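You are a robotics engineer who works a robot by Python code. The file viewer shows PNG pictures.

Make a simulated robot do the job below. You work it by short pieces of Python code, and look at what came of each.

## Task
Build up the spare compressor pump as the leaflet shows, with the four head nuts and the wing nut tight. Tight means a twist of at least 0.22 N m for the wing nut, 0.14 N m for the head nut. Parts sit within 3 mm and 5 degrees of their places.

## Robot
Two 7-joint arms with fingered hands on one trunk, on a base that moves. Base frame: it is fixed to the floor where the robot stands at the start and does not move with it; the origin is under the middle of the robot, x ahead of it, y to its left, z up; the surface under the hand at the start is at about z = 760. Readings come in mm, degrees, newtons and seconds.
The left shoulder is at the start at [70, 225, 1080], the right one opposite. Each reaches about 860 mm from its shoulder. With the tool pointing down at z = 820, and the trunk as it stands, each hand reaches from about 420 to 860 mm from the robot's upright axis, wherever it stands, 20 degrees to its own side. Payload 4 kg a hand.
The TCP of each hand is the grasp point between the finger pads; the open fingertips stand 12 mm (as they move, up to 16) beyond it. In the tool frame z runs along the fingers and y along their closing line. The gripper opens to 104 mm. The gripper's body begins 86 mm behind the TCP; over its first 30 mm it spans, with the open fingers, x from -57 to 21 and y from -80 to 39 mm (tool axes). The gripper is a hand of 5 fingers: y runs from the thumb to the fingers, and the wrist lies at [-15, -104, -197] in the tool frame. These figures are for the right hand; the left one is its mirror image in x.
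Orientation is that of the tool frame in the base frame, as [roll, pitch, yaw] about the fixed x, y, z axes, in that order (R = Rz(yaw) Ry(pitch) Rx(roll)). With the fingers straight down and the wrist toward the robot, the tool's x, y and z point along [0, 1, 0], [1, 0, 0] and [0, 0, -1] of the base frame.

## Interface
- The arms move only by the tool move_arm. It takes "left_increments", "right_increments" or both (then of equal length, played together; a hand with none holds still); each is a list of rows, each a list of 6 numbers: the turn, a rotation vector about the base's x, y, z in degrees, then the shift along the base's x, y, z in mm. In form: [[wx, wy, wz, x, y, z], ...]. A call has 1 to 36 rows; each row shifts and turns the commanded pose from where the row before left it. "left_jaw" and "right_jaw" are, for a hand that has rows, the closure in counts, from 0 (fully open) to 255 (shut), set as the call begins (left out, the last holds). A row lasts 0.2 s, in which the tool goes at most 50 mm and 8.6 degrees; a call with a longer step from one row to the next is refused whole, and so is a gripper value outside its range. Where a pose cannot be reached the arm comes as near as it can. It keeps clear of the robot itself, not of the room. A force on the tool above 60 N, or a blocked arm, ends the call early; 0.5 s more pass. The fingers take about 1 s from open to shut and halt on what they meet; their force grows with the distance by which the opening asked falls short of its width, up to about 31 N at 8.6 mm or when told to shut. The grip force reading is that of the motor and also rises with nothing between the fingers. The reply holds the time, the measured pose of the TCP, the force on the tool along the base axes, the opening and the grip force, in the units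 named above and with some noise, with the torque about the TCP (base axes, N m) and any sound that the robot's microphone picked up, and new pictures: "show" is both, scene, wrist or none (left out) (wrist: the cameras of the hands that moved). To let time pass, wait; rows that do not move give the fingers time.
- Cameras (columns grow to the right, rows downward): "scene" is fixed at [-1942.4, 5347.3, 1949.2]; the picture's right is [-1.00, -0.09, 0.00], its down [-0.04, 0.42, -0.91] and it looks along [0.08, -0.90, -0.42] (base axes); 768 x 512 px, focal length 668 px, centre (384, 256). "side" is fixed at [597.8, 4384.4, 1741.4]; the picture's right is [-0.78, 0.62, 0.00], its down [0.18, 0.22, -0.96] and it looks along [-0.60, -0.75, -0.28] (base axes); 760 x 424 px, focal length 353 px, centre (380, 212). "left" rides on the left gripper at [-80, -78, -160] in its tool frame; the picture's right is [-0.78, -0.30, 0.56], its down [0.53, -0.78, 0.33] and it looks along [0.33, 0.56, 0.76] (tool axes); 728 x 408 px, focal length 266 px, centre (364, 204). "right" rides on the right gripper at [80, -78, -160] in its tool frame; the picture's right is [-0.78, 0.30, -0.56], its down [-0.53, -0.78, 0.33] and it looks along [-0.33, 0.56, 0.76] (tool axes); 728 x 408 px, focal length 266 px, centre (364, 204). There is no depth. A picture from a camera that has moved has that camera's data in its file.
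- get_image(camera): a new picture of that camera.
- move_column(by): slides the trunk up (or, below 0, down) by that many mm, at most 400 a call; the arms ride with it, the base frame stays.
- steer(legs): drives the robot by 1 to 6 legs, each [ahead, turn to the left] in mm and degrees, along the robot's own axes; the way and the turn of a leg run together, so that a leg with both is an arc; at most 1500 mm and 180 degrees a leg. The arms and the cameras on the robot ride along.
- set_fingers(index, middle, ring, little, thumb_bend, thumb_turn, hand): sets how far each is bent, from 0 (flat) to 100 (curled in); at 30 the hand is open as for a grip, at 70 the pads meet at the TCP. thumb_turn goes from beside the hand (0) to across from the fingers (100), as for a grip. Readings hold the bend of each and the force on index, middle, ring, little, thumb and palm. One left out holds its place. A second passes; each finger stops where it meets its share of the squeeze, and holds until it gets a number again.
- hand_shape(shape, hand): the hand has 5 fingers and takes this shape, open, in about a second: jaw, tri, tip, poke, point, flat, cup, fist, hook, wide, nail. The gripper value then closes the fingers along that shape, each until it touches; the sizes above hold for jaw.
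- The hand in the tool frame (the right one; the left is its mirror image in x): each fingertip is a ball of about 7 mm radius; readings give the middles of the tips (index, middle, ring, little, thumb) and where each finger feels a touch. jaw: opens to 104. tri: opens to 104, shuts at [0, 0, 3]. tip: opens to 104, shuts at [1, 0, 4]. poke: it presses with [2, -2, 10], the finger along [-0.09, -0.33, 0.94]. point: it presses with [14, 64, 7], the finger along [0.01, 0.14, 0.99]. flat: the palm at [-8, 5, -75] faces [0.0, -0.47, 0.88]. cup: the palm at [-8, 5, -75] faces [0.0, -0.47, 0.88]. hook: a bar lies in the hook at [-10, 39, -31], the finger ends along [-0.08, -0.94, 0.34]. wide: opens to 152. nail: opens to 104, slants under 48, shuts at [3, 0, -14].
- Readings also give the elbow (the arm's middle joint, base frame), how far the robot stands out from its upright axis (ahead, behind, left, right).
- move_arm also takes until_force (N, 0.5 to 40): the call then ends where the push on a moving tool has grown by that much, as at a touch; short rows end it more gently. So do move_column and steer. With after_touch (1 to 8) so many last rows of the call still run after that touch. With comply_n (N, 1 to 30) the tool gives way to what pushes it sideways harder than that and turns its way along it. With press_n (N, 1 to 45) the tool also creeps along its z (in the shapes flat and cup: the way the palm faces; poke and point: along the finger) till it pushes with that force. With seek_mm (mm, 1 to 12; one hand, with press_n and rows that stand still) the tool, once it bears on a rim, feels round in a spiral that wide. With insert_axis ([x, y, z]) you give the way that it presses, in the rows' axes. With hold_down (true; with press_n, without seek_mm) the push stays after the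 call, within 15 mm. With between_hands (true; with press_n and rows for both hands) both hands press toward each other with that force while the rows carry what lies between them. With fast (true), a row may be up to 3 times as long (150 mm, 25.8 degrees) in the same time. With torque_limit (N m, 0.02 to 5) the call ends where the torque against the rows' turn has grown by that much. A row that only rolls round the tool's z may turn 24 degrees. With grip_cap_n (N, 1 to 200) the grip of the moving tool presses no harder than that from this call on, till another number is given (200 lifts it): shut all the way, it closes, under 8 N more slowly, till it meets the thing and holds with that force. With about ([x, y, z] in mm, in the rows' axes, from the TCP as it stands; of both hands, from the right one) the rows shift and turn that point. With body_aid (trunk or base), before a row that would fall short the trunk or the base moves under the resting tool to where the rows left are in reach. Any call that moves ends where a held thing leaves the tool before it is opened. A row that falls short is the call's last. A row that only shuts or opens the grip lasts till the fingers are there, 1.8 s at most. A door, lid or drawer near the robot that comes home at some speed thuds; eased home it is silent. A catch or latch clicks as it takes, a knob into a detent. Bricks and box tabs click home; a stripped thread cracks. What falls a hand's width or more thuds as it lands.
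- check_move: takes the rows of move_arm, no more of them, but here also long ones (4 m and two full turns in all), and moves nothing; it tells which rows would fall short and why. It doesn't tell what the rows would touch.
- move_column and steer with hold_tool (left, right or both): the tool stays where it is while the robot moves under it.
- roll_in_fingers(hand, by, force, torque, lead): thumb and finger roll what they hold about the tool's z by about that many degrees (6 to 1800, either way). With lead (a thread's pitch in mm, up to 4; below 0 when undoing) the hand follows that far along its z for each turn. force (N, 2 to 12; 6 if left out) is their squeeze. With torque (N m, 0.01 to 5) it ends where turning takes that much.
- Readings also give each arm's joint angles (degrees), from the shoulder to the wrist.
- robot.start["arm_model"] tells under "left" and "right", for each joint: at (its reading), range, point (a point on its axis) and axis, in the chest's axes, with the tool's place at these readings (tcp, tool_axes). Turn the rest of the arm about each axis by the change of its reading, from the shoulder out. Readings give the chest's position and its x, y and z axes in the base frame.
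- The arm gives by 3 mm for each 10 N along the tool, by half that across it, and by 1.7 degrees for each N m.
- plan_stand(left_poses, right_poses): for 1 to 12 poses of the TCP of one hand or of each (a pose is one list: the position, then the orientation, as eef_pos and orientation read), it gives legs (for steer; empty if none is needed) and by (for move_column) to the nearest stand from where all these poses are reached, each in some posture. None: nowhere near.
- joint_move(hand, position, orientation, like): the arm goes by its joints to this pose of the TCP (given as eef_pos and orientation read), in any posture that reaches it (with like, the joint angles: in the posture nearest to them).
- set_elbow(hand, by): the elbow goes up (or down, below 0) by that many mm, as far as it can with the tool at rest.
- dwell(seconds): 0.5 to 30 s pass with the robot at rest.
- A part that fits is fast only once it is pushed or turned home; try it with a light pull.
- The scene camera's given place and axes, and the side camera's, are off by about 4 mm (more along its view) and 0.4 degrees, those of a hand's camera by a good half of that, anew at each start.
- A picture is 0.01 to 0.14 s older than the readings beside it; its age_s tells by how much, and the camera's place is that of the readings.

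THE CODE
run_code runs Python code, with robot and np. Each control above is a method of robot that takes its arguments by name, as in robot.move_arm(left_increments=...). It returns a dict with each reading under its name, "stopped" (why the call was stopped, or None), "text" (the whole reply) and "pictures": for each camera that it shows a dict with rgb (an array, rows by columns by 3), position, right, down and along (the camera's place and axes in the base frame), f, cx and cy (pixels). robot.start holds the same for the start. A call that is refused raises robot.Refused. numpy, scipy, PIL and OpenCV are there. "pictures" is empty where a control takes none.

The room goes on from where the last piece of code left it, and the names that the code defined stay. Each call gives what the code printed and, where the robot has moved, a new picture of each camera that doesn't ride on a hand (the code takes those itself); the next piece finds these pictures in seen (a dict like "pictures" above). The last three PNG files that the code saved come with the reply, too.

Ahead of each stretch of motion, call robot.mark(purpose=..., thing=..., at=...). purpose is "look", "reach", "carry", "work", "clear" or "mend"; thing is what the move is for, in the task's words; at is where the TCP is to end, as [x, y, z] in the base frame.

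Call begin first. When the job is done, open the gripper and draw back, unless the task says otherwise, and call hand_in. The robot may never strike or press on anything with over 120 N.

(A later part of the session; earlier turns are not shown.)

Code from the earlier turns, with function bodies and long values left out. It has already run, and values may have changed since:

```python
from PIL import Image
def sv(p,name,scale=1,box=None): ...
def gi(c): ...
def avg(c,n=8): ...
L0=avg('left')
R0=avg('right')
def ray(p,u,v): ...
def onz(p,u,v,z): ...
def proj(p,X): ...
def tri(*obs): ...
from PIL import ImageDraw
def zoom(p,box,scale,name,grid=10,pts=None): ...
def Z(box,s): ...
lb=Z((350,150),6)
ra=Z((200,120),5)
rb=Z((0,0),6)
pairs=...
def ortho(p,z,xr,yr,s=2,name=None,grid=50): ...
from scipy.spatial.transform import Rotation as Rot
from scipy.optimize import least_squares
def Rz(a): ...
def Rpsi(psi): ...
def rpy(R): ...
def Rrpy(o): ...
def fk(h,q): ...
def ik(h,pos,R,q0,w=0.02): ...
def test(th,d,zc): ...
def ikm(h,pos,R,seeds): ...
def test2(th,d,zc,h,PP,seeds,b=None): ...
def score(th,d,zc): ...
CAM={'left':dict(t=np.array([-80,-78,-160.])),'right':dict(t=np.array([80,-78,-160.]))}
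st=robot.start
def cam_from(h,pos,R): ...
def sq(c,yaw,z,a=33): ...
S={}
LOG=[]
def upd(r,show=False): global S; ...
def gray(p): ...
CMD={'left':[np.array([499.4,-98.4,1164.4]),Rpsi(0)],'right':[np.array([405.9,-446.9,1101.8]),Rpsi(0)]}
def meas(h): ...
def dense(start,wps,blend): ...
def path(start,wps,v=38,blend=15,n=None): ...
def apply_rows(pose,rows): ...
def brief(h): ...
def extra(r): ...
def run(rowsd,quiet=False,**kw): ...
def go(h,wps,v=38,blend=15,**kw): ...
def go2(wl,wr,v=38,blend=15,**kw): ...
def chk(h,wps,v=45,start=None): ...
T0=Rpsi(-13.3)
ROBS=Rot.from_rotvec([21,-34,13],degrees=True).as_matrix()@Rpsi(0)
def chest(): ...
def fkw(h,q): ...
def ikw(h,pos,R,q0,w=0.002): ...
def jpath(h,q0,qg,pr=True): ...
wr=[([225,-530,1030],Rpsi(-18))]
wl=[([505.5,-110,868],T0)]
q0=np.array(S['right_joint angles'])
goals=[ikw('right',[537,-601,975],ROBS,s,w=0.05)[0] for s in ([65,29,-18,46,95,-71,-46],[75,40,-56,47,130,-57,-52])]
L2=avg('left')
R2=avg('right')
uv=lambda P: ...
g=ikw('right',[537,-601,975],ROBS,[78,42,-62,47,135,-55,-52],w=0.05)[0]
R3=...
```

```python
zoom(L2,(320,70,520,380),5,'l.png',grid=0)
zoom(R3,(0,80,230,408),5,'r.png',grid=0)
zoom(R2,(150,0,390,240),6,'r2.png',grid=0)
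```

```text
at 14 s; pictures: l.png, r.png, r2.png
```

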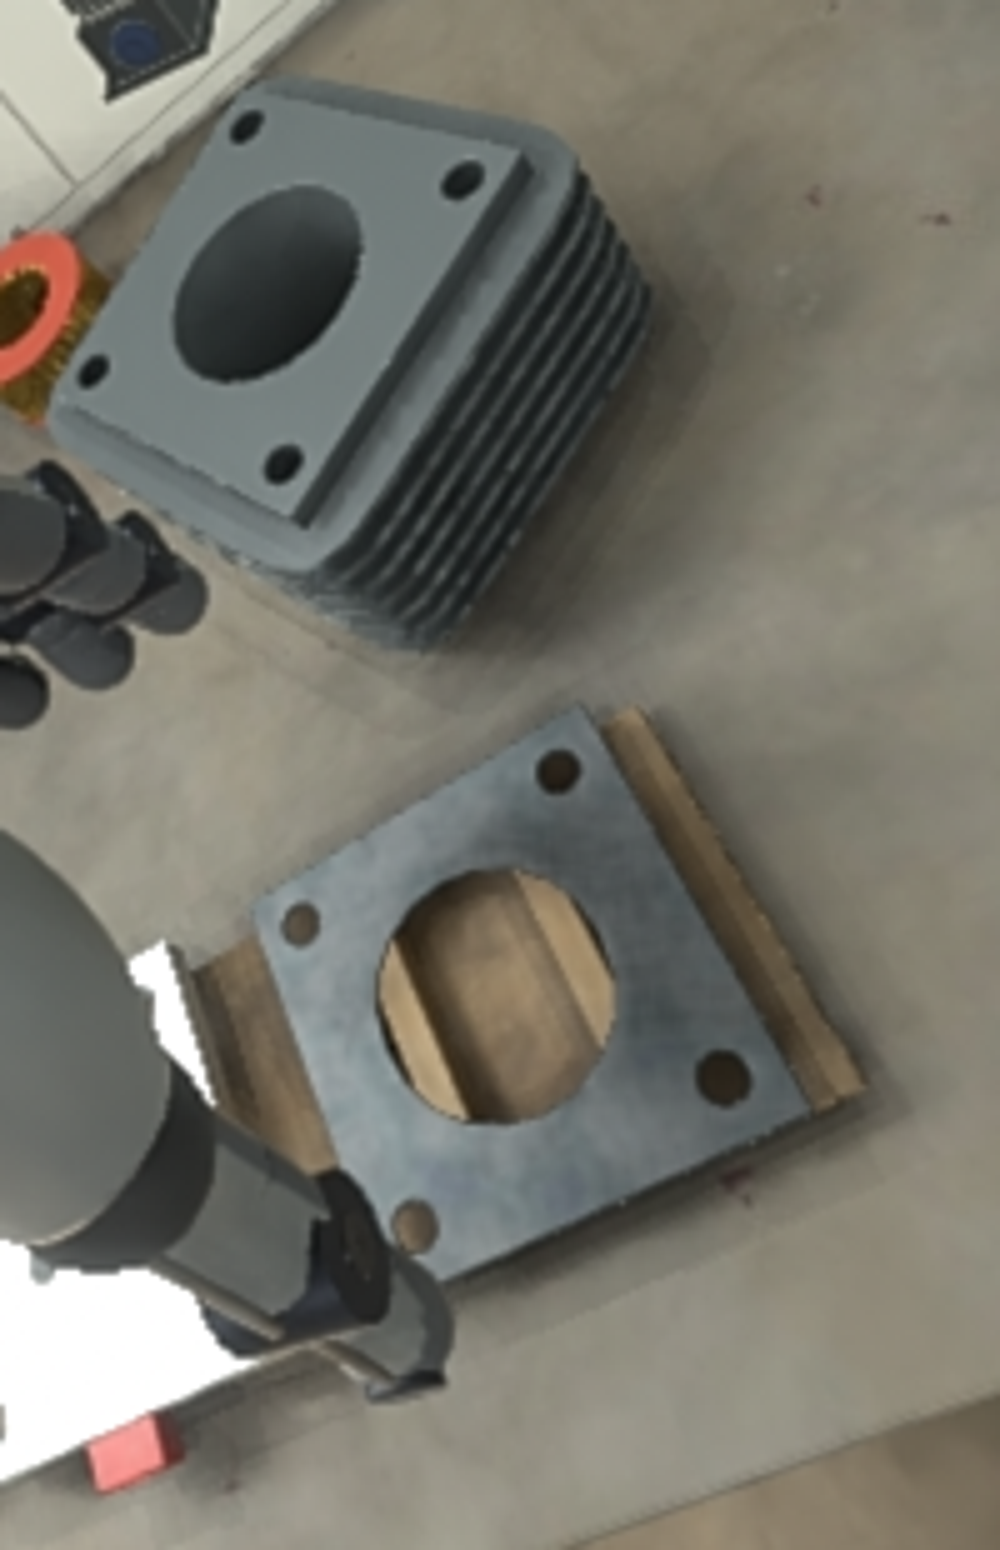

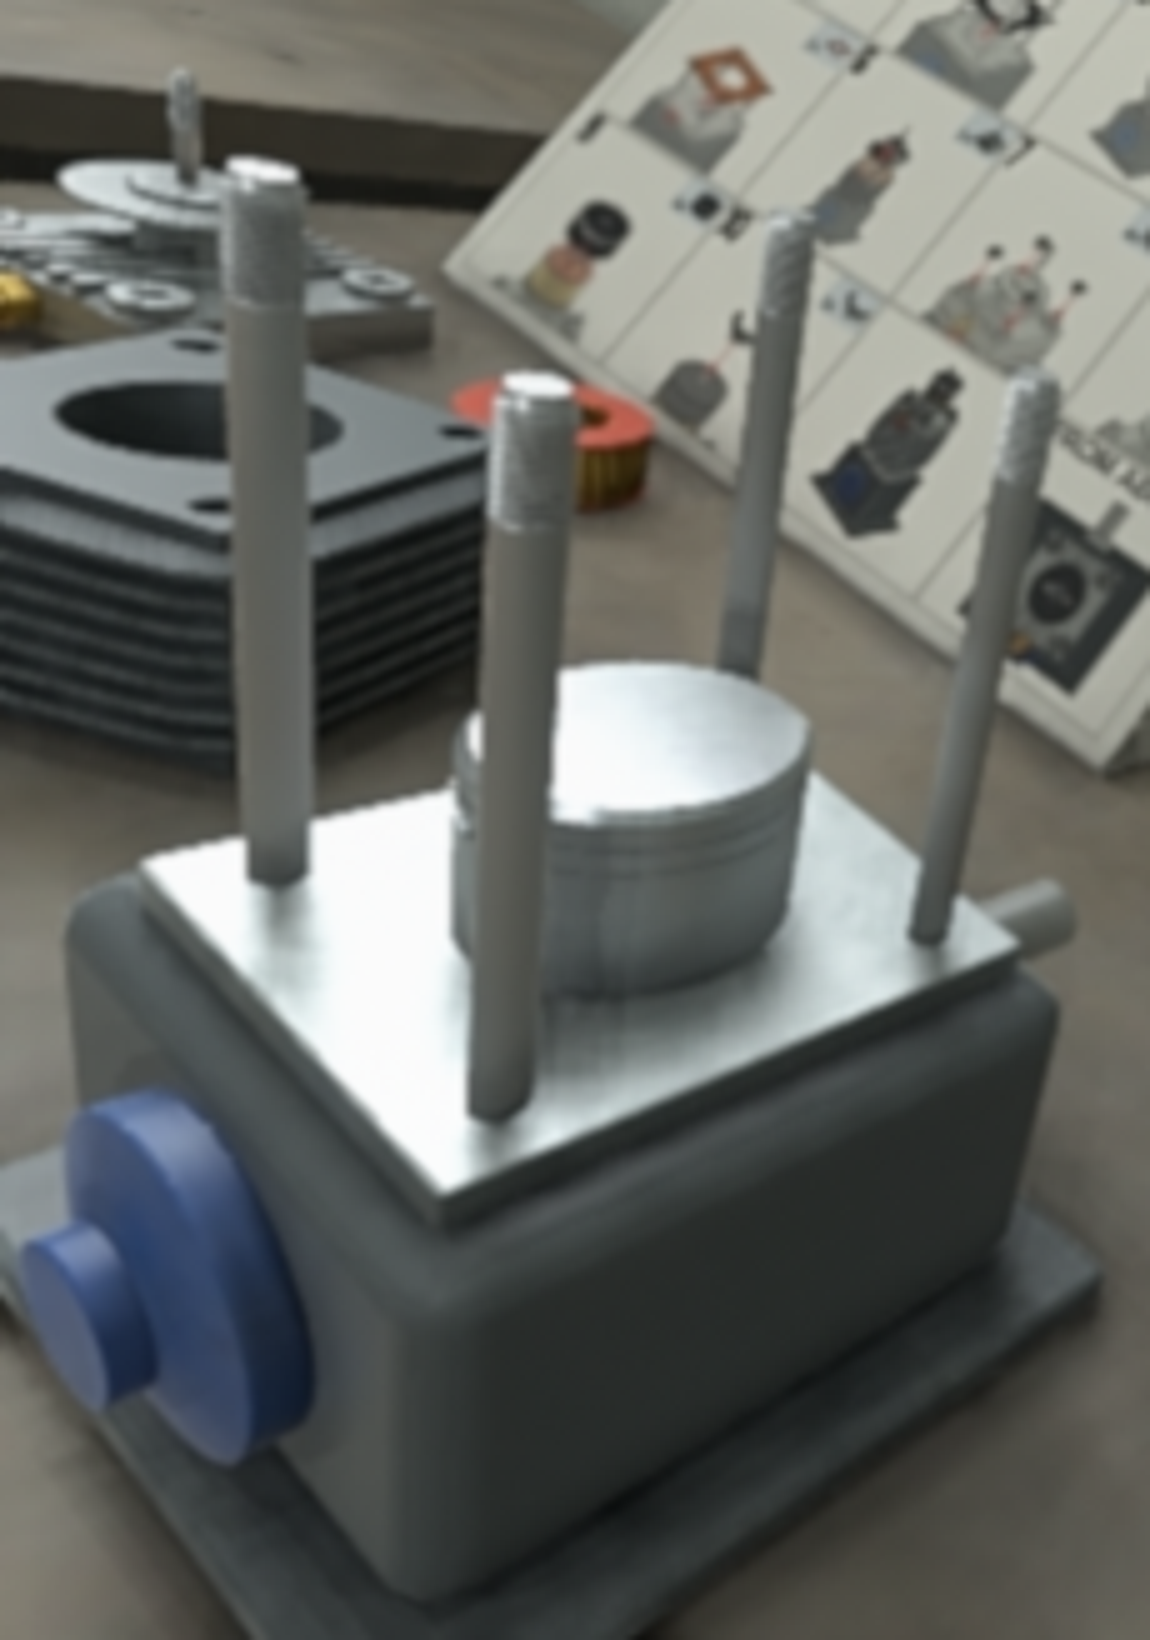

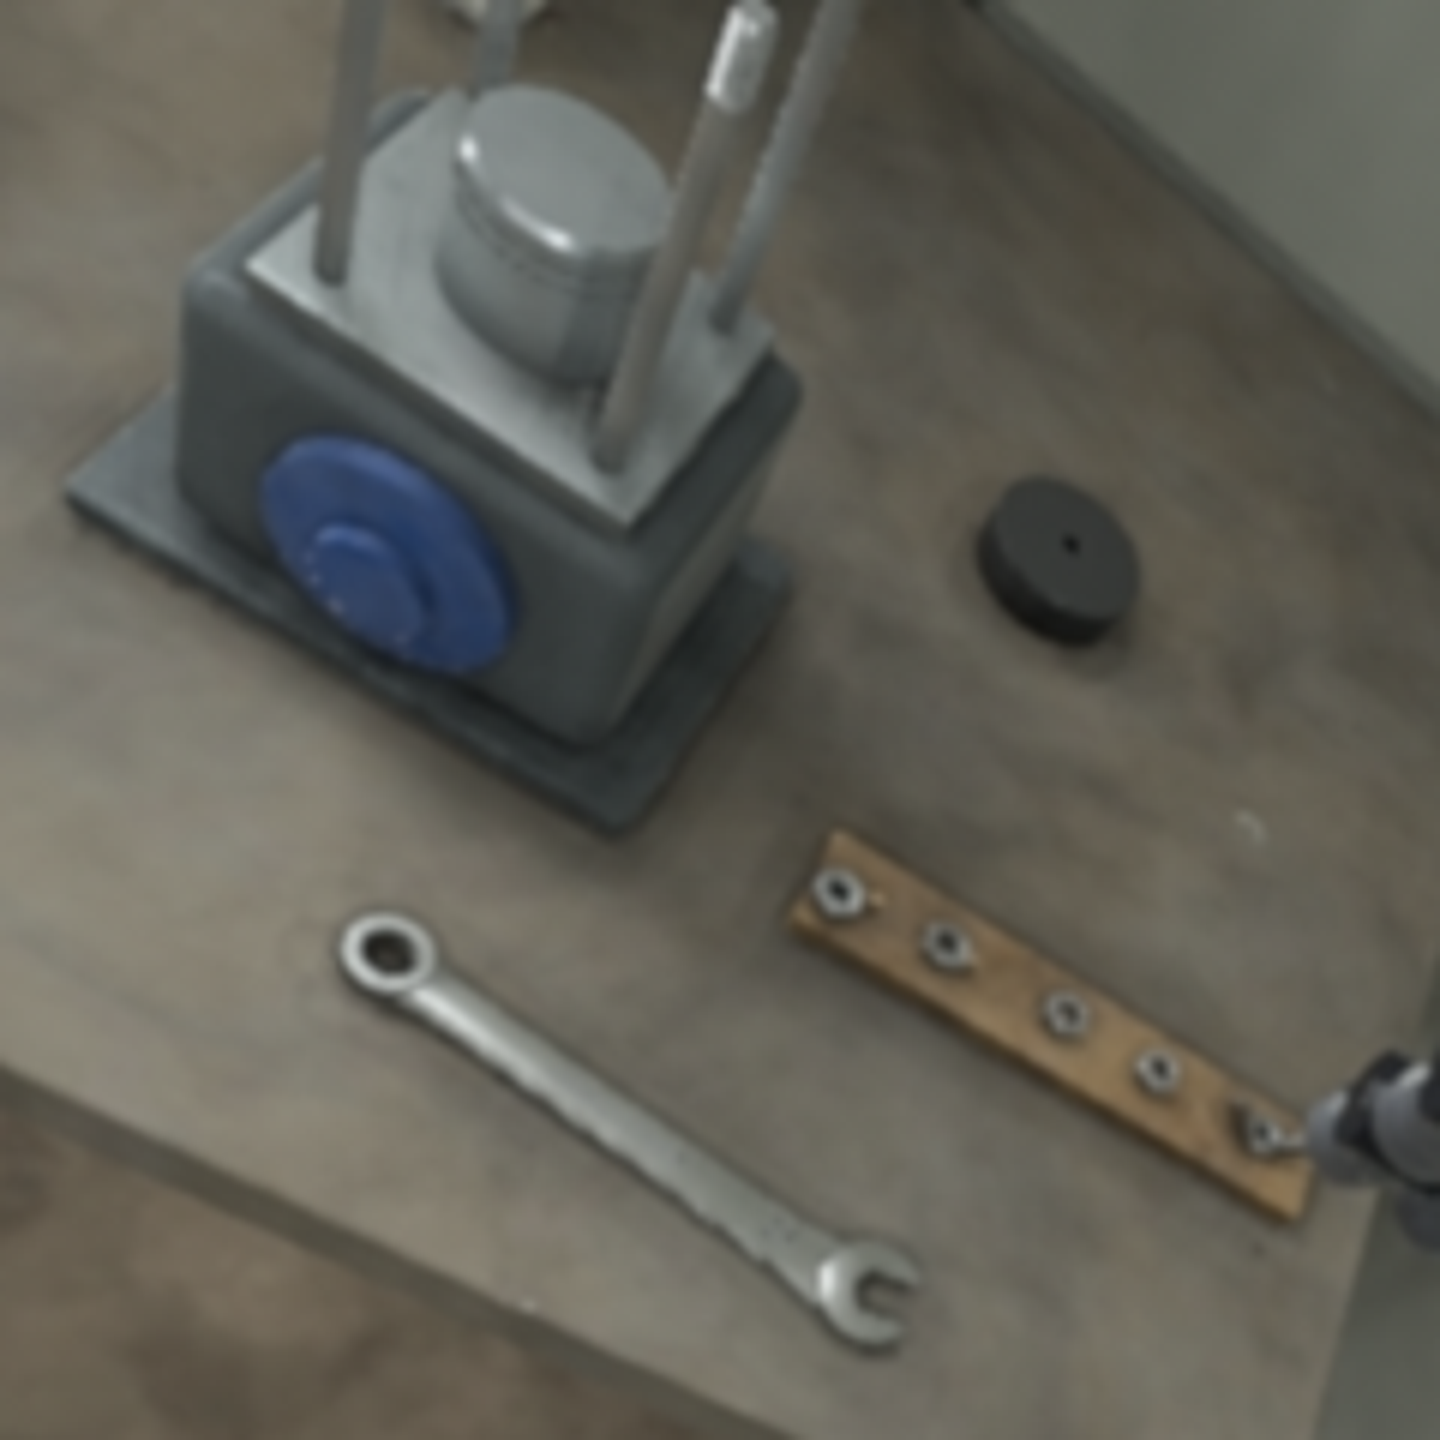

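```python
# nominal mounts (mirror-symmetric)
Mx=np.diag([-1,1,1.])
Ra=CAM['left']['R'];Rb=Mx@CAM['right']['R']@Mx
U,_,Vt=np.linalg.svd(Ra+Rb);CAM['left']['R']=U@Vt;CAM['right']['R']=Mx@CAM['left']['R']@Mx
IM={};OBS={}
def addim(name,h,p,state,cmd=None):
    M=np.stack([p['right'],p['down'],p['along']],1);Rc=M@CAM[h]['R'].T
    Rs=[Rc,Rrpy(state[h+'_orientation'])]
    U,_,Vt=np.linalg.svd(sum(Rs));R=U@Vt
    ps=[p['position']-R@CAM[h]['t'],np.array(state[h+'_eef_pos'])]
    IM[name]=dict(h=h,rgb=p['rgb'],pos=np.mean(ps,0),R=R,d=np.zeros(6),raw=ps,cmd=cmd);OBS.setdefault(name,{})
addim('L0','left',L0,st);addim('R0','right',R0,st)
addim('L2','left',L2,LOG[2]);addim('R2','right',R2,LOG[2]);addim('R3','right',R3,LOG[3])
for n in IM: print(n,IM[n]['raw'])
for k,(a,b) in pairs.items():
    if k in('speck2','piston','baseNL'): continue
    OBS['L0'][k]=a;OBS['R0'][k]=b
OBS['R0'].update(studFRtop=ra(738,253),studNRtop=ra(606,400),deckNR=ra(447,580),nut1=ra(545,796),nut2=ra(621,847),nut3=ra(703,914),cover=ra(809,487),ring=ra(178,839),speckA=rb(1313,941),speckB=rb(1288,1017))
OBS['L0'].update(speckA=lb(1174,314),vNL=lb(414,1003),vNR=lb(605,974),hNL=lb(157,498),hFR=lb(221,288),kFL=lb(128,861),kFR=lb(279,828),kNR=lb(312,1020))
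z=Z((320,70),5)
OBS['L2'].update(cF=z(247,127),cR=z(462,180),cN=z(283,465),cL=z(94,371),gFR=z(558,771),gFL=z(301,923),gNR=z(723,1078),gNL=z(415,1225),speckA=z(814,198),speckB=z(938,218),
  gcFR=z(580,706),gcFL=z(251,910),gcNR=z(809,1111),ccR=z(521,152),ccN=z(294,516),vNL=(318,354.5),kNL=(259.3,384.3),kNR=(296,367),kFR=(288,309.5),kFL=(255,328.5))
z=Z((0,80),5)
OBS['R3'].update(studNLtop=z(262,170),studNRtop=z(537,385),studFLtop=z(793,220),studFRtop=z(1035,376),studNLbase=z(279,874),studNRbase=z(498,1103),studFRbase=z(929,936),
  deckNL=z(140,865),deckNR=z(443,1197),deckFR=z(1021,945),cL=z(196,344),cF=z(461,431),cR=z(211,505),hNR=z(150,295),hFR=z(376,280),cover=(310.5,326))
z=Z((150,0),6)
OBS['R2'].update(deckNL=z(246,265),deckNR=z(626,525),deckFR=z(774,332),studNLbase=z(332,274),studNRbase=z(609,458),studFRbase=z(724,322),studNRtop=z(753,17),nut1=z(840,891),nut2=z(946,943),nut3=z(1067,1013),nut4=z(1160,1069),wing=z(1261,1131),cover=z(1072,544),ring=z(389,953))
CORN={'FL':(1,1),'FR':(1,-1),'NR':(-1,-1),'NL':(-1,1)}
PAR=dict(a=[33.],pump=[549,-412,-13.3,854,975,44.],g=[505,-110,-13.3,779,44.],c=[633,-178.5,15.2,834,42.],v=[530,-7,-13.3,787],k=[552,96,-13.3,779],h=[753,20,3,792],mleft=np.zeros(6),mright=np.zeros(6),zt=[762.])
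PAR={k:np.array(v,float) for k,v in PAR.items()}
def corner(P,name,a,z):
    sx,sy=CORN[name];c,s=np.cos(np.radians(P[2])),np.sin(np.radians(P[2]))
    return np.array([P[0]+a*(c*sx-s*sy),P[1]+a*(s*sx+c*sy),z])
cyl_names={'F':'FR','R':'NR','N':'NL','L':'FL'}
def point(k,P):
    a=P['a'][0]
    if k.startswith('stud'): return corner(P['pump'],k[4:6],a,P['pump'][4] if k.endswith('top') else P['pump'][3])
    if k.startswith('deck'): return corner(P['pump'],k[4:6],P['pump'][5],P['pump'][3])
    if k[:2]=='gc' : return corner(P['g'],k[2:],P['g'][4],P['g'][3])
    if k[:2]=='cc': return corner(P['c'],cyl_names[k[2]],P['c'][4],P['c'][3])
    if k[0]=='c' and k[1:] in cyl_names: return corner(P['c'],cyl_names[k[1]],a,P['c'][3])
    if k[0] in 'gvkh' and k[1:] in CORN: return corner(P[k[0]],k[1:],a,P[k[0]][3])
    if k.startswith('speck'): return np.r_[P[k][:2],P['zt'][0]]
    return P[k]
def toolpose(n,P=None):
    I=IM[n];d=I['d'] if P is None else P['im_'+n]
    return I['pos']+d[:3],Rot.from_rotvec(d[3:],degrees=True).as_matrix()@I['R']
def mount(h,P=None):
    m=(P or PAR)['m'+h];return CAM[h]['t']+m[:3],Rot.from_rotvec(m[3:],degrees=True).as_matrix()@CAM[h]['R']
def camof(h,pos,R,P=None,rgb=None):
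    t,Rm=mount(h,P);M=R@Rm
    return dict(position=pos+R@t,right=M[:,0],down=M[:,1],along=M[:,2],f=266.1,cx=364.,cy=204.,rgb=rgb)
def cam(n,P=None): return camof(IM[n]['h'],*toolpose(n,P),P,IM[n]['rgb'])
EXTRA=[]
def BA(verbose=True):
    for n in IM: PAR['im_'+n]=IM[n]['d'].copy()
    use={}
    for n in IM:
        for k in OBS[n]:
            try: point(k,PAR);use[k]=1
            except KeyError:
                o=[(cam(m),*OBS[m][k]) for m in IM if k in OBS[m]]
                if len(o)>1: PAR[k]=tri(*o)[0];use[k]=1
                elif k.startswith('speck'): PAR[k]=onz(o[0][0],*o[0][1:],762);use[k]=1
    keys=list(PAR);sz=np.cumsum([0]+[len(PAR[k]) for k in keys]);x0=np.concatenate([PAR[k] for k in keys])
    un=lambda x:{k:x[sz[i]:sz[i+1]] for i,k in enumerate(keys)}
    def f(x):
        P=un(x);r=[];C={n:cam(n,P) for n in IM};PT={k:point(k,P) for k in use}
        for n in IM:
            ks=[k for k in OBS[n] if k in use]
            if ks: r.append(((proj(C[n],[PT[k] for k in ks])-[OBS[n][k] for k in ks])/.35).ravel())
            r.append(P['im_'+n]/IM[n].get('sig',[1,1,.7,.12,.12,.12]))
        for h in CAM: r.append(P['m'+h]/[2,2,2.5,.25,.25,.25])
        for e in EXTRA: r.append(e(P,C))
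        r.append((x-x0)/1e3)
        return np.concatenate(r)
    s=least_squares(f,x0,loss='soft_l1',f_scale=2)
    P=un(s.x);sd=un(np.sqrt(np.diag(np.linalg.inv(s.jac.T@s.jac))))
    for k in keys: PAR[k]=P[k].copy()
    for n in IM: IM[n]['d']=PAR['im_'+n].copy()
    if verbose:
        for k in keys: print(k,np.round(PAR[k],2).tolist(),'+-',np.round(np.minimum(sd[k],99),2).tolist())
        for n in IM:
            e={k:proj(cam(n),point(k,PAR))-OBS[n][k] for k in OBS[n] if k in use}
            if e: print(n,'rms %.2f'%np.sqrt(np.mean([v@v for v in e.values()])),{k:np.round(v,1).tolist() for k,v in e.items() if v@v>.6})
BA()
```

```text
L0 [array([ 500.6, -100.9, 1165.5]), array([ 498.9,  -99.1, 1163.7])]
R0 [array([ 408.8, -447.1, 1101.5]), array([ 406.1, -447. , 1101.7])]
L2 [array([ 504.6, -111.5,  869.7]), array([ 503.5, -109.6,  868. ])]
R2 [array([ 228.5, -530.8, 1030.2]), array([ 227.5, -530. , 1029.9])]
R3 [array([ 537.2, -601. ,  973.7]), array([ 538. , -602. ,  974.6])]
a [33.03] +- [0.12]
pump [544.74, -410.66, -13.62, 855.12, 976.4, 44.74] +- [1.38, 1.62, 0.17, 1.75, 1.62, 0.18]
g [504.02, -109.39, -13.63, 776.24, 43.31] +- [1.57, 1.66, 0.2, 1.95, 0.24]
c [630.59, -179.0, 14.91, 832.62, 41.65] +- [1.58, 1.68, 0.21, 1.81, 0.24]
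v [529.48, -4.59, -13.86, 783.46] +- [1.74, 1.87, 0.32, 2.08]
k [554.71, 99.95, -13.75, 777.55] +- [1.94, 2.12, 0.32, 2.16]
h [752.02, 23.4, 2.79, 786.43] +- [2.07, 2.23, 0.53, 2.21]
mleft [-1.35, -2.92, 0.31, 0.09, 0.3, 0.26] +- [1.54, 1.58, 1.64, 0.13, 0.14, 0.17]
mright [-1.17, 2.14, 4.91, -0.01, 0.11, 0.07] +- [1.59, 1.42, 1.7, 0.11, 0.1, 0.14]
zt [760.8] +- [2.09]
im_L0 [-0.62, -0.58, 0.04, 0.06, -0.05, 0.05] +- [0.82, 0.84, 0.66, 0.11, 0.11, 0.1]
im_R0 [0.67, 0.01, 0.17, 0.01, 0.03, -0.04] +- [0.81, 0.74, 0.6, 0.09, 0.09, 0.09]
im_L2 [0.06, 0.23, -0.06, 0.03, 0.04, -0.12] +- [0.79, 0.79, 0.65, 0.11, 0.11, 0.1]
im_R2 [-0.93, -0.44, -0.0, 0.02, 0.11, 0.04] +- [0.96, 0.8, 0.61, 0.1, 0.11, 0.1]
im_R3 [0.8, 0.79, -0.14, 0.07, -0.12, -0.03] +- [0.92, 0.87, 0.63, 0.09, 0.1, 0.09]
filt [756.77, -125.67, 790.34] +- [2.6, 2.13, 3.04]
speck [664.97, -5.85, 767.55] +- [1.94, 2.08, 99.0]
speckA [594.49, -277.18, 763.13] +- [1.58, 1.69, 99.0]
nut1 [468.34, -529.48, 774.09] +- [1.98, 1.98, 3.18]
nut2 [464.1, -564.68, 774.91] +- [2.03, 2.15, 3.27]
nut3 [456.19, -608.03, 773.5] +- [2.07, 2.38, 3.41]
cover [644.27, -584.39, 779.76] +- [2.37, 1.96, 2.49]
ring [404.38, -423.02, 767.33] +- [1.66, 1.66, 3.02]
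speckB [568.29, -285.66, 765.03] +- [1.56, 1.67, 99.0]
L0 rms 0.37 {'studNLbase': [-1.2, 0.0]}
R0 rms 0.29 {'studFLbase': [-0.8, 0.3], 'studFRtop': [0.7, -0.3]}
L2 rms 0.35 {'gcFL': [-0.1, -0.8], 'ccN': [-1.0, 0.1]}
R2 rms 0.53 {'studNRbase': [-0.7, 1.0]}
R3 rms 0.51 {'studNLtop': [-0.0, 1.0], 'deckNR': [-0.7, -0.6], 'cR': [0.8, -0.3]}
at 14 s; pictures: none, as the robot has not moved
```

```python
def local(P,X): return Rz(-P[2])@(np.array(X)-[P[0],P[1],0])
z=Z((320,70),5);c2=cam('L2')
for zz in (765,767,769):
    print(zz,[local(PAR['g'],onz(c2,*z(*q),zz)) for q in ((632,706),(855,1090),(192,972))])
print('rail',[local(PAR['g'],onz(c2,*z(*q),774.7)) for q in ((512,872),(600,1045),(393,940),(468,1118))])
print('bore',[np.linalg.norm(local(PAR['g'],onz(c2,*z(*q),776.2))[:2]) for q in ((500,867),(616,1000),(495,1124),(376,1000))])
print('hole',local(PAR['g'],onz(c2,*z(695,1078),776.2)),local(PAR['g'],onz(c2,*z(751,1078),776.2)))
print('fin',[local(PAR['c'],onz(c2,*z(*q),825)) for q in ((320,565),(450,375),(578,165),(170,505),(400,98))])
def overlay(c,box,scale,name,curves=(),pts=(),col='red'):
    im=Image.fromarray(c['rgb']).crop(box); im=im.resize((im.width*scale,im.height*scale),Image.BICUBIC);d=ImageDraw.Draw(im)
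    for cv_ in curves:
        cc=col
        if isinstance(cv_,tuple): cv_,cc=cv_
        q=(proj(c,cv_)-box[:2])*scale;d.line([tuple(x) for x in q],fill=cc)
    for X in pts:
        x,y=(proj(c,X)-box[:2])*scale;d.line([x-4,y,x+4,y],fill=col);d.line([x,y-4,x,y+4],fill=col)
    im.save(name)
def circ(C,r,n=(0,0,1),N=40):
    n=np.array(n,float);n/=np.linalg.norm(n);a=np.cross(n,[.3,.9,.1]);a/=np.linalg.norm(a);b=np.cross(n,a);t=np.linspace(0,2*np.pi,N+1)[:,None]
    return np.array(C)+r*(np.cos(t)*a+np.sin(t)*b)
def tipcurves(c,pose,tips):
    out=[]
    for t in tips:
        X=pose[0]+pose[1]@t;out.append(circ(X,7,X-c['position']))
    return out
overlay(c2,(280,150,440,370),6,'l.png',tipcurves(c2,toolpose('L2'),LOG[2]['left_fingertips']))
c3=cam('R2');overlay(c3,(290,150,450,380),6,'r.png',tipcurves(c3,toolpose('R2'),LOG[2]['right_fingertips']))
print(LOG[2]['left_fingertips'])
```

```text
765 [array([ 42.4, -51. , 765. ]), array([-41.9, -50.3, 765. ]), array([ 42. ,  69.7, 765. ])]
767 [array([ 41.4, -51.2, 767. ]), array([-42.2, -50.5, 767. ]), array([ 41.1,  68.5, 767. ])]
769 [array([ 40.5, -51.4, 769. ]), array([-42.5, -50.8, 769. ]), array([ 40.1,  67.4, 769. ])]
rail [array([ 20. , -14.6, 774.7]), array([-18.1, -15.3, 774.7]), array([ 20.1,  15.1, 774.7]), array([-19.1,  14.9, 774.7])]
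bore [np.float64(25.375869851679706), np.float64(25.51996140328653), np.float64(24.69055423828799), np.float64(25.229024513617784)]
hole [-30.9 -28.6 776.2] [-34.9 -37.4 776.2]
fin [array([-48.6,  46.3, 825. ]), array([-50.5,   1.8, 825. ]), array([-49.3, -45.8, 825. ]), array([ -4. ,  50.7, 825. ]), array([  3.2, -51.8, 825. ])]
[[-6.3, 58.1, 3.0], [10.9, 57.2, 3.2], [28.3, 57.5, 0.4], [43.5, 56.3, -17.8], [0.2, -58.0, 1.7]]
at 14 s; pictures: l.png, r.png
```

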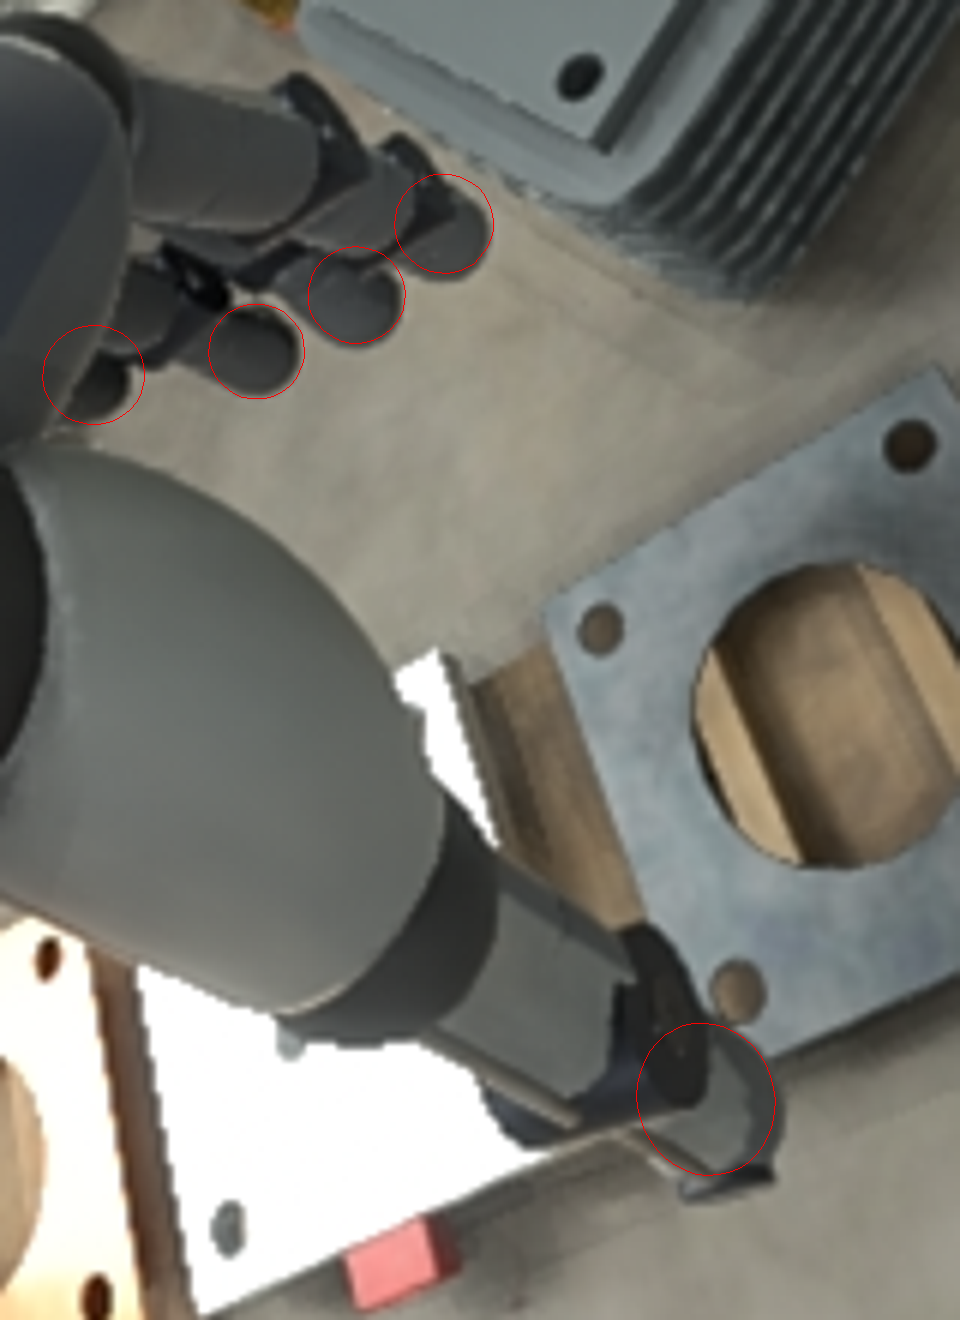

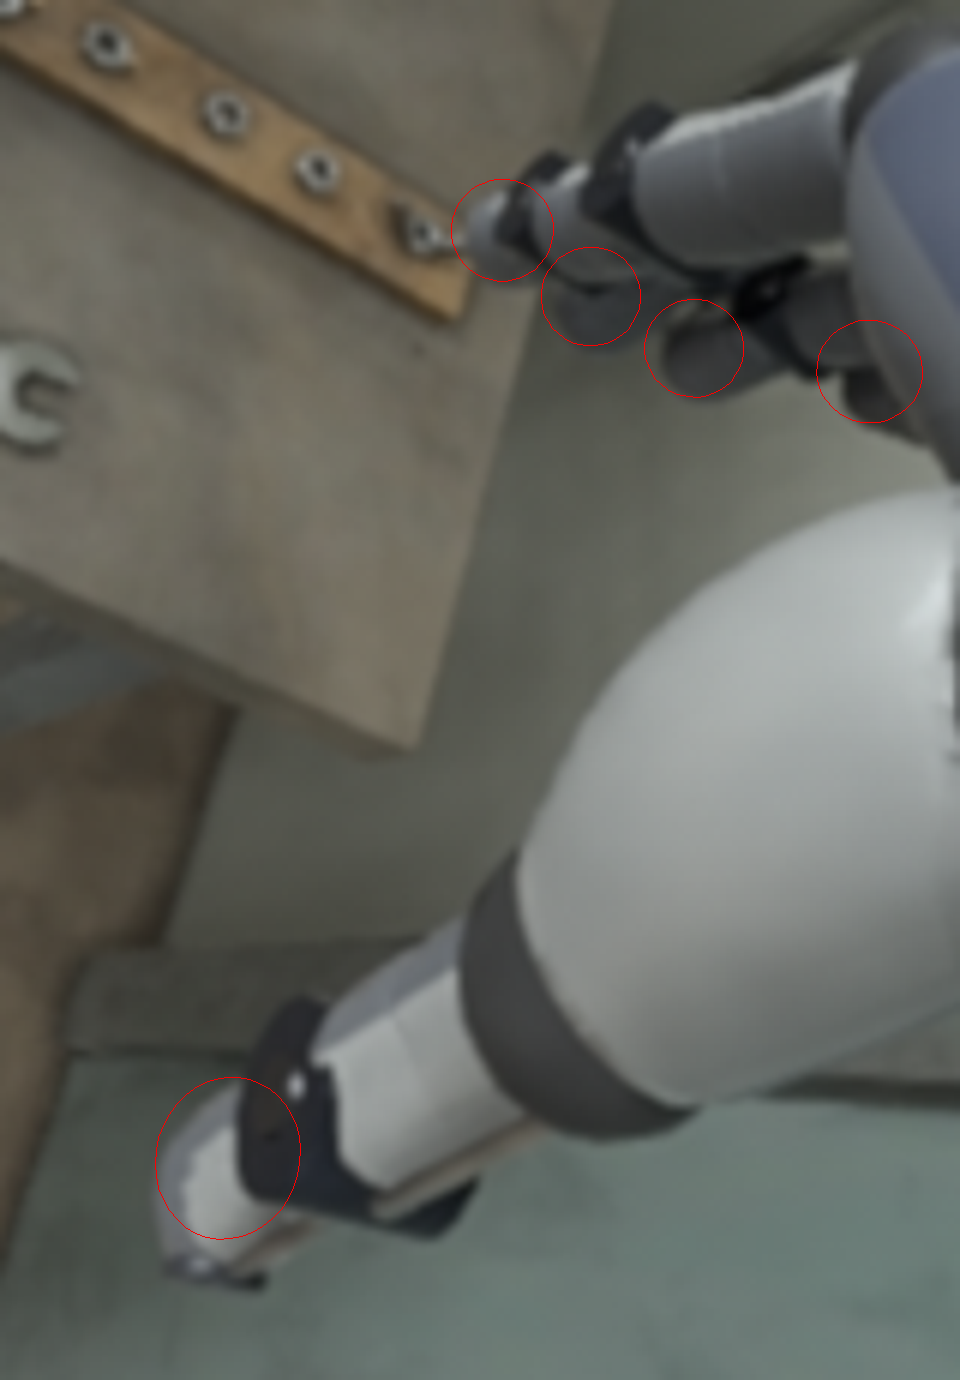

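```python
IM['L2']['cmd']=[np.array([505.5,-110,868.]),T0]
def tocmd(n,X,R):
    p,Rt=toolpose(n);c=IM[n]['cmd']
    return (c[0]+np.array(X)-p, R@Rt.T@c[1])
def cnt(w): return int(round((103.6-w)/103.6*255))
g=PAR['g'];Rg=Rpsi(g[2])
tgt=tocmd('L2',np.array([g[0],g[1],g[3]+.5])-3*Rg[:,0],Rg);print(tgt[0],rpy(tgt[1]))
robot.mark(purpose='reach',thing='base gasket',at=tgt[0].tolist())
go('left',[tgt],v=28)
L4=avg('left',4);addim('L4','left',L4,S,[x.copy() for x in CMD['left']])
c=cam('L4');overlay(c,(280,130,520,380),5,'l.png',tipcurves(c,toolpose('L4'),S['left_fingertips'])+[circ(corner(g,k,33,g[3]),5) for k in CORN])
```

```text
[ 504.7 -112.   776. ] [179.8  -0.1  76.6]
left t 15.4 pos [504.7, -112.6, 774.8] cmd [ 504.7 -112.   776. ] rpy [-179.9, 0.1, 76.7] F [-0.1, 1.3, -0.2] T [-0.04, -0.01, 0.0] 
  w 98.3 gf 0.0 [0.0, 0.0, 0.2, 0.0, 0.0, 0.0] q [95.9, 38.5, -118.5, 126.9, -137.4, 81.2, -63.9] el [529.9, 185.2, 1095.3] chest z 1077.9
  >> left joints allow a turn about the tool's z of: [70.0, -280.0]
at 15 s; pictures: scene, side, l.png
```

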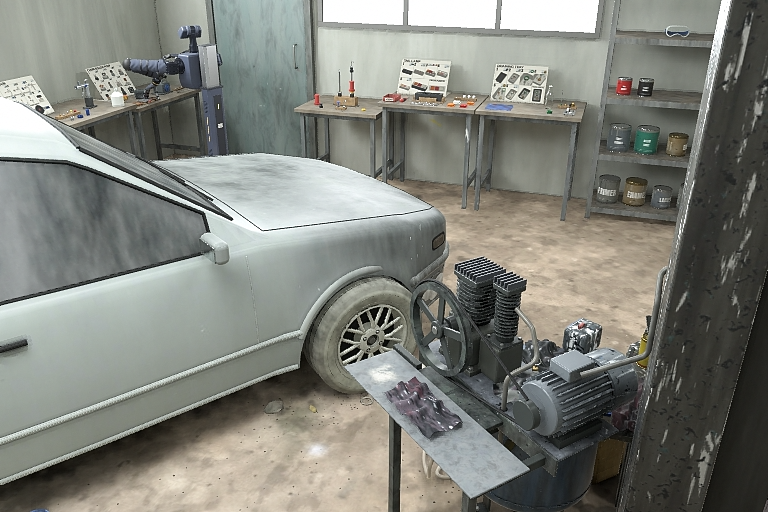

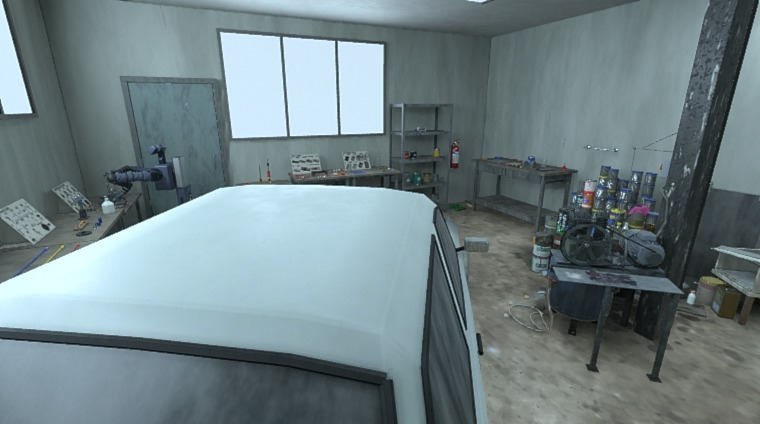

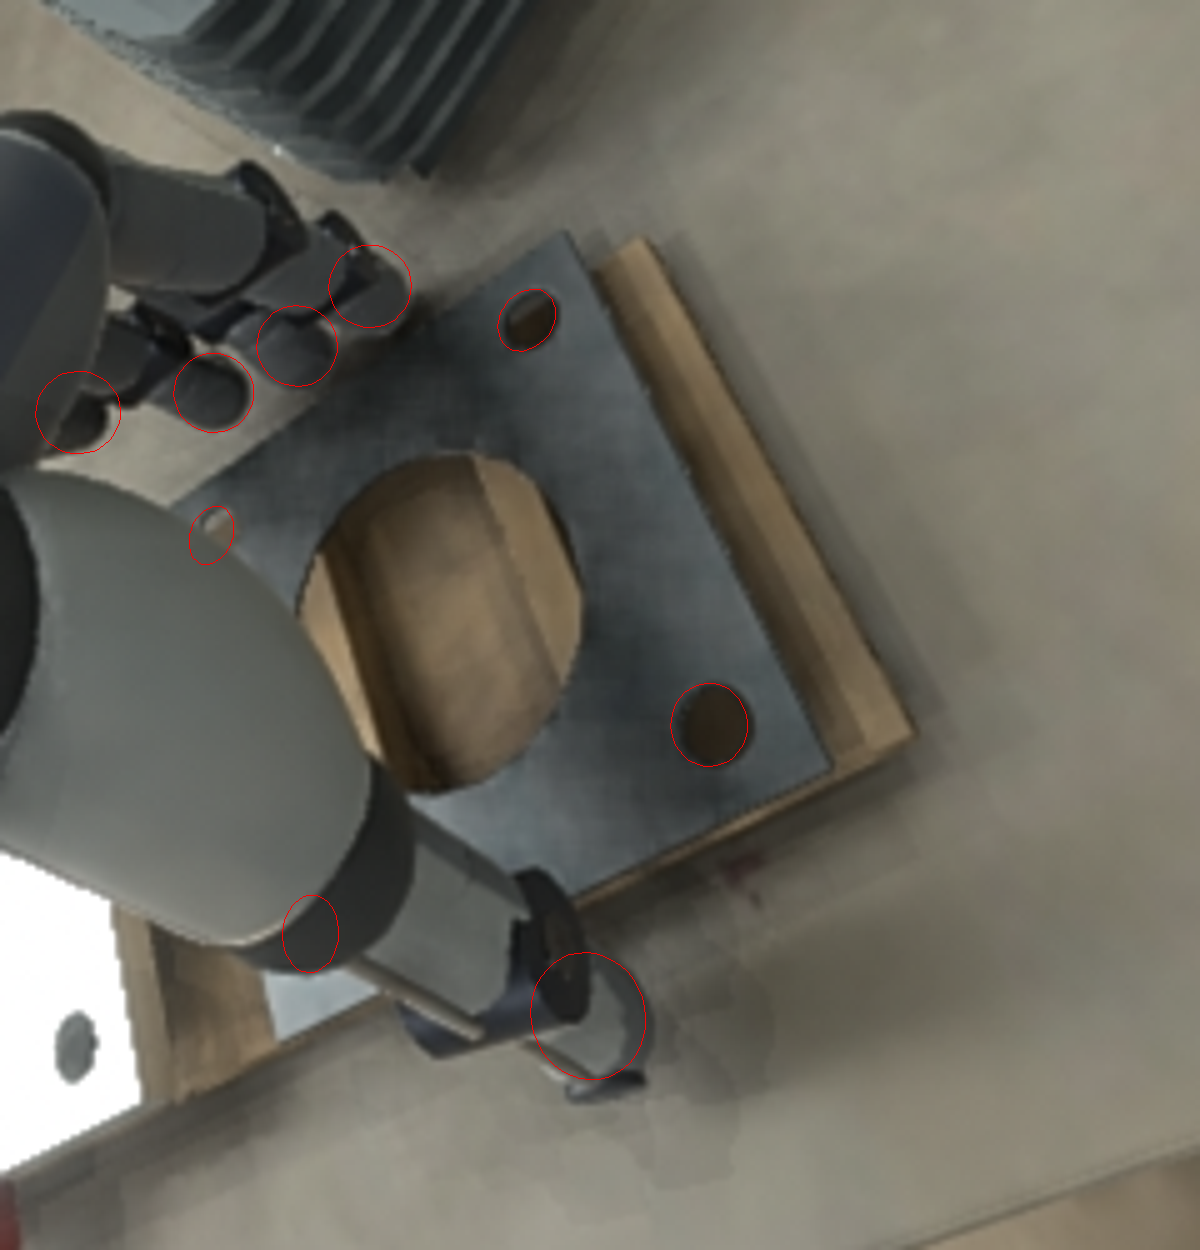

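```python
z=Z((280,130),5)
OBS['L4'].update(gFR=z(531,320),gNR=z(714,725),gcFR=z(567,231),gcNR=z(834,766),gcNL=z(277,1040),vNL=None)
del OBS['L4']['vNL'];OBS['L4']['vNR']=z(76,1046)
Z6=[0.]*6
run({'left':[Z6]*3},left_jaw=cnt(80),grip_cap_n=14)
print(S['left_fingertips']);print(S['text'])
L5=avg('left',4);addim('L5','left',L5,S,[x.copy() for x in CMD['left']])
c=cam('L5');overlay(c,(280,130,520,380),5,'l.png',tipcurves(c,toolpose('L5'),S['left_fingertips'])+[circ(corner(g,k,33,g[3]),5) for k in CORN])
```

```text
left t 16.8 pos [504.7, -112.5, 774.8] cmd [ 504.7 -112.   776. ] rpy [-179.9, 0.1, 76.7] F [0.1, -0.3, 1.0] T [0.03, 0.01, -0.02] 
  w 84.1 gf 13.5 [8.3, 2.2, 2.4, 0.0, 13.0, 0.0] q [95.9, 38.6, -118.5, 126.9, -137.4, 81.2, -63.9] el [529.9, 185.2, 1095.3] chest z 1077.9
  >> left_mean force: [0.18, -0.21, 0.1] | left_touch: [[-7.0, 44.2, 0.9], [11.3, 43.9, 0.1], [28.0, 43.7, -0.5], -, [-0.4, -43.7, 1.3]] | right_mean force: [0.12, 0.24, 0.09] | left joints allow a turn about the tool's z of: [70.0, -280.0]
[[-6.4, 48.3, 4.0], [10.7, 48.1, 3.5], [28.3, 48.3, 0.8], [42.0, 45.0, -13.4], [-1.0, -48.9, 3.5]]
time: 16.8
left_eef_pos: [504.7, -112.5, 774.8]
left_orientation: [-179.9, 0.1, 76.7]
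left_contact_force: [0.1, -0.3, 1.0]
left_mean force: [0.18, -0.21, 0.1]
left_torque: [0.03, 0.01, -0.02]
left_grip_width: 84.1
left_grip_force: 13.5
left_shape: jaw
left_bend: [39.0, 39.0, 38.0, 43.0, 37.0, 98.0]
left_finger forces: [8.3, 2.2, 2.4, 0.0, 13.0, 0.0]
left_fingertips: [[-6.4, 48.3, 4.0], [10.7, 48.1, 3.5], [28.3, 48.3, 0.8], [42.0, 45.0, -13.4], [-1.0, -48.9, 3.5]]
left_touch: [[-7.0, 44.2, 0.9], [11.3, 43.9, 0.1], [28.0, 43.7, -0.5], -, [-0.4, -43.7, 1.3]]
left_joint angles: [95.9, 38.6, -118.5, 126.9, -137.4, 81.2, -63.9]
left_elbow: [529.9, 185.2, 1095.3]
right_eef_pos: [537.9, -601.8, 974.6]
right_orientation: [142.7, -15.9, 108.7]
right_contact_force: [0.2, -0.4, 0.4]
right_mean force: [0.12, 0.24, 0.09]
right_torque: [0.01, -0.01, 0.01]
right_grip_width: 103.5
right_grip_force: 0.0
right_shape: jaw
right_bend: [30.0, 30.0, 30.0, 30.0, 30.0, 97.0]
right_finger forces: [0.1, 0.1, 0.1, 0.1, 0.0, 0.0]
right_fingertips: [[6.1, 58.0, 3.3], [-10.7, 58.3, 4.1], [-27.3, 58.6, 0.4], [-42.8, 57.1, -18.9], [0.0, -59.0, 2.1]]
right_joint angles: [74.1, 40.2, -53.7, 47.2, 128.2, -57.4, -51.2]
right_elbow: [97.0, -541.8, 1015.8]
left joints allow a turn about the tool's z of: [70.0, -280.0]
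trunk travel left (down, up): [-575.0, 365.0]
robot x, y, heading: [26.8, -2.4, -30.0]
stands out: [811.0, 270.0, 492.0, 503.0]
chest position: [28.5, -7.7, 1077.9]
chest axes: [[0.8665, -0.4992, -0.0002], [0.4992, 0.8665, 0.0], [0.0002, -0.0002, 1.0]]
at 17 s; pictures: scene, side, l.png
```

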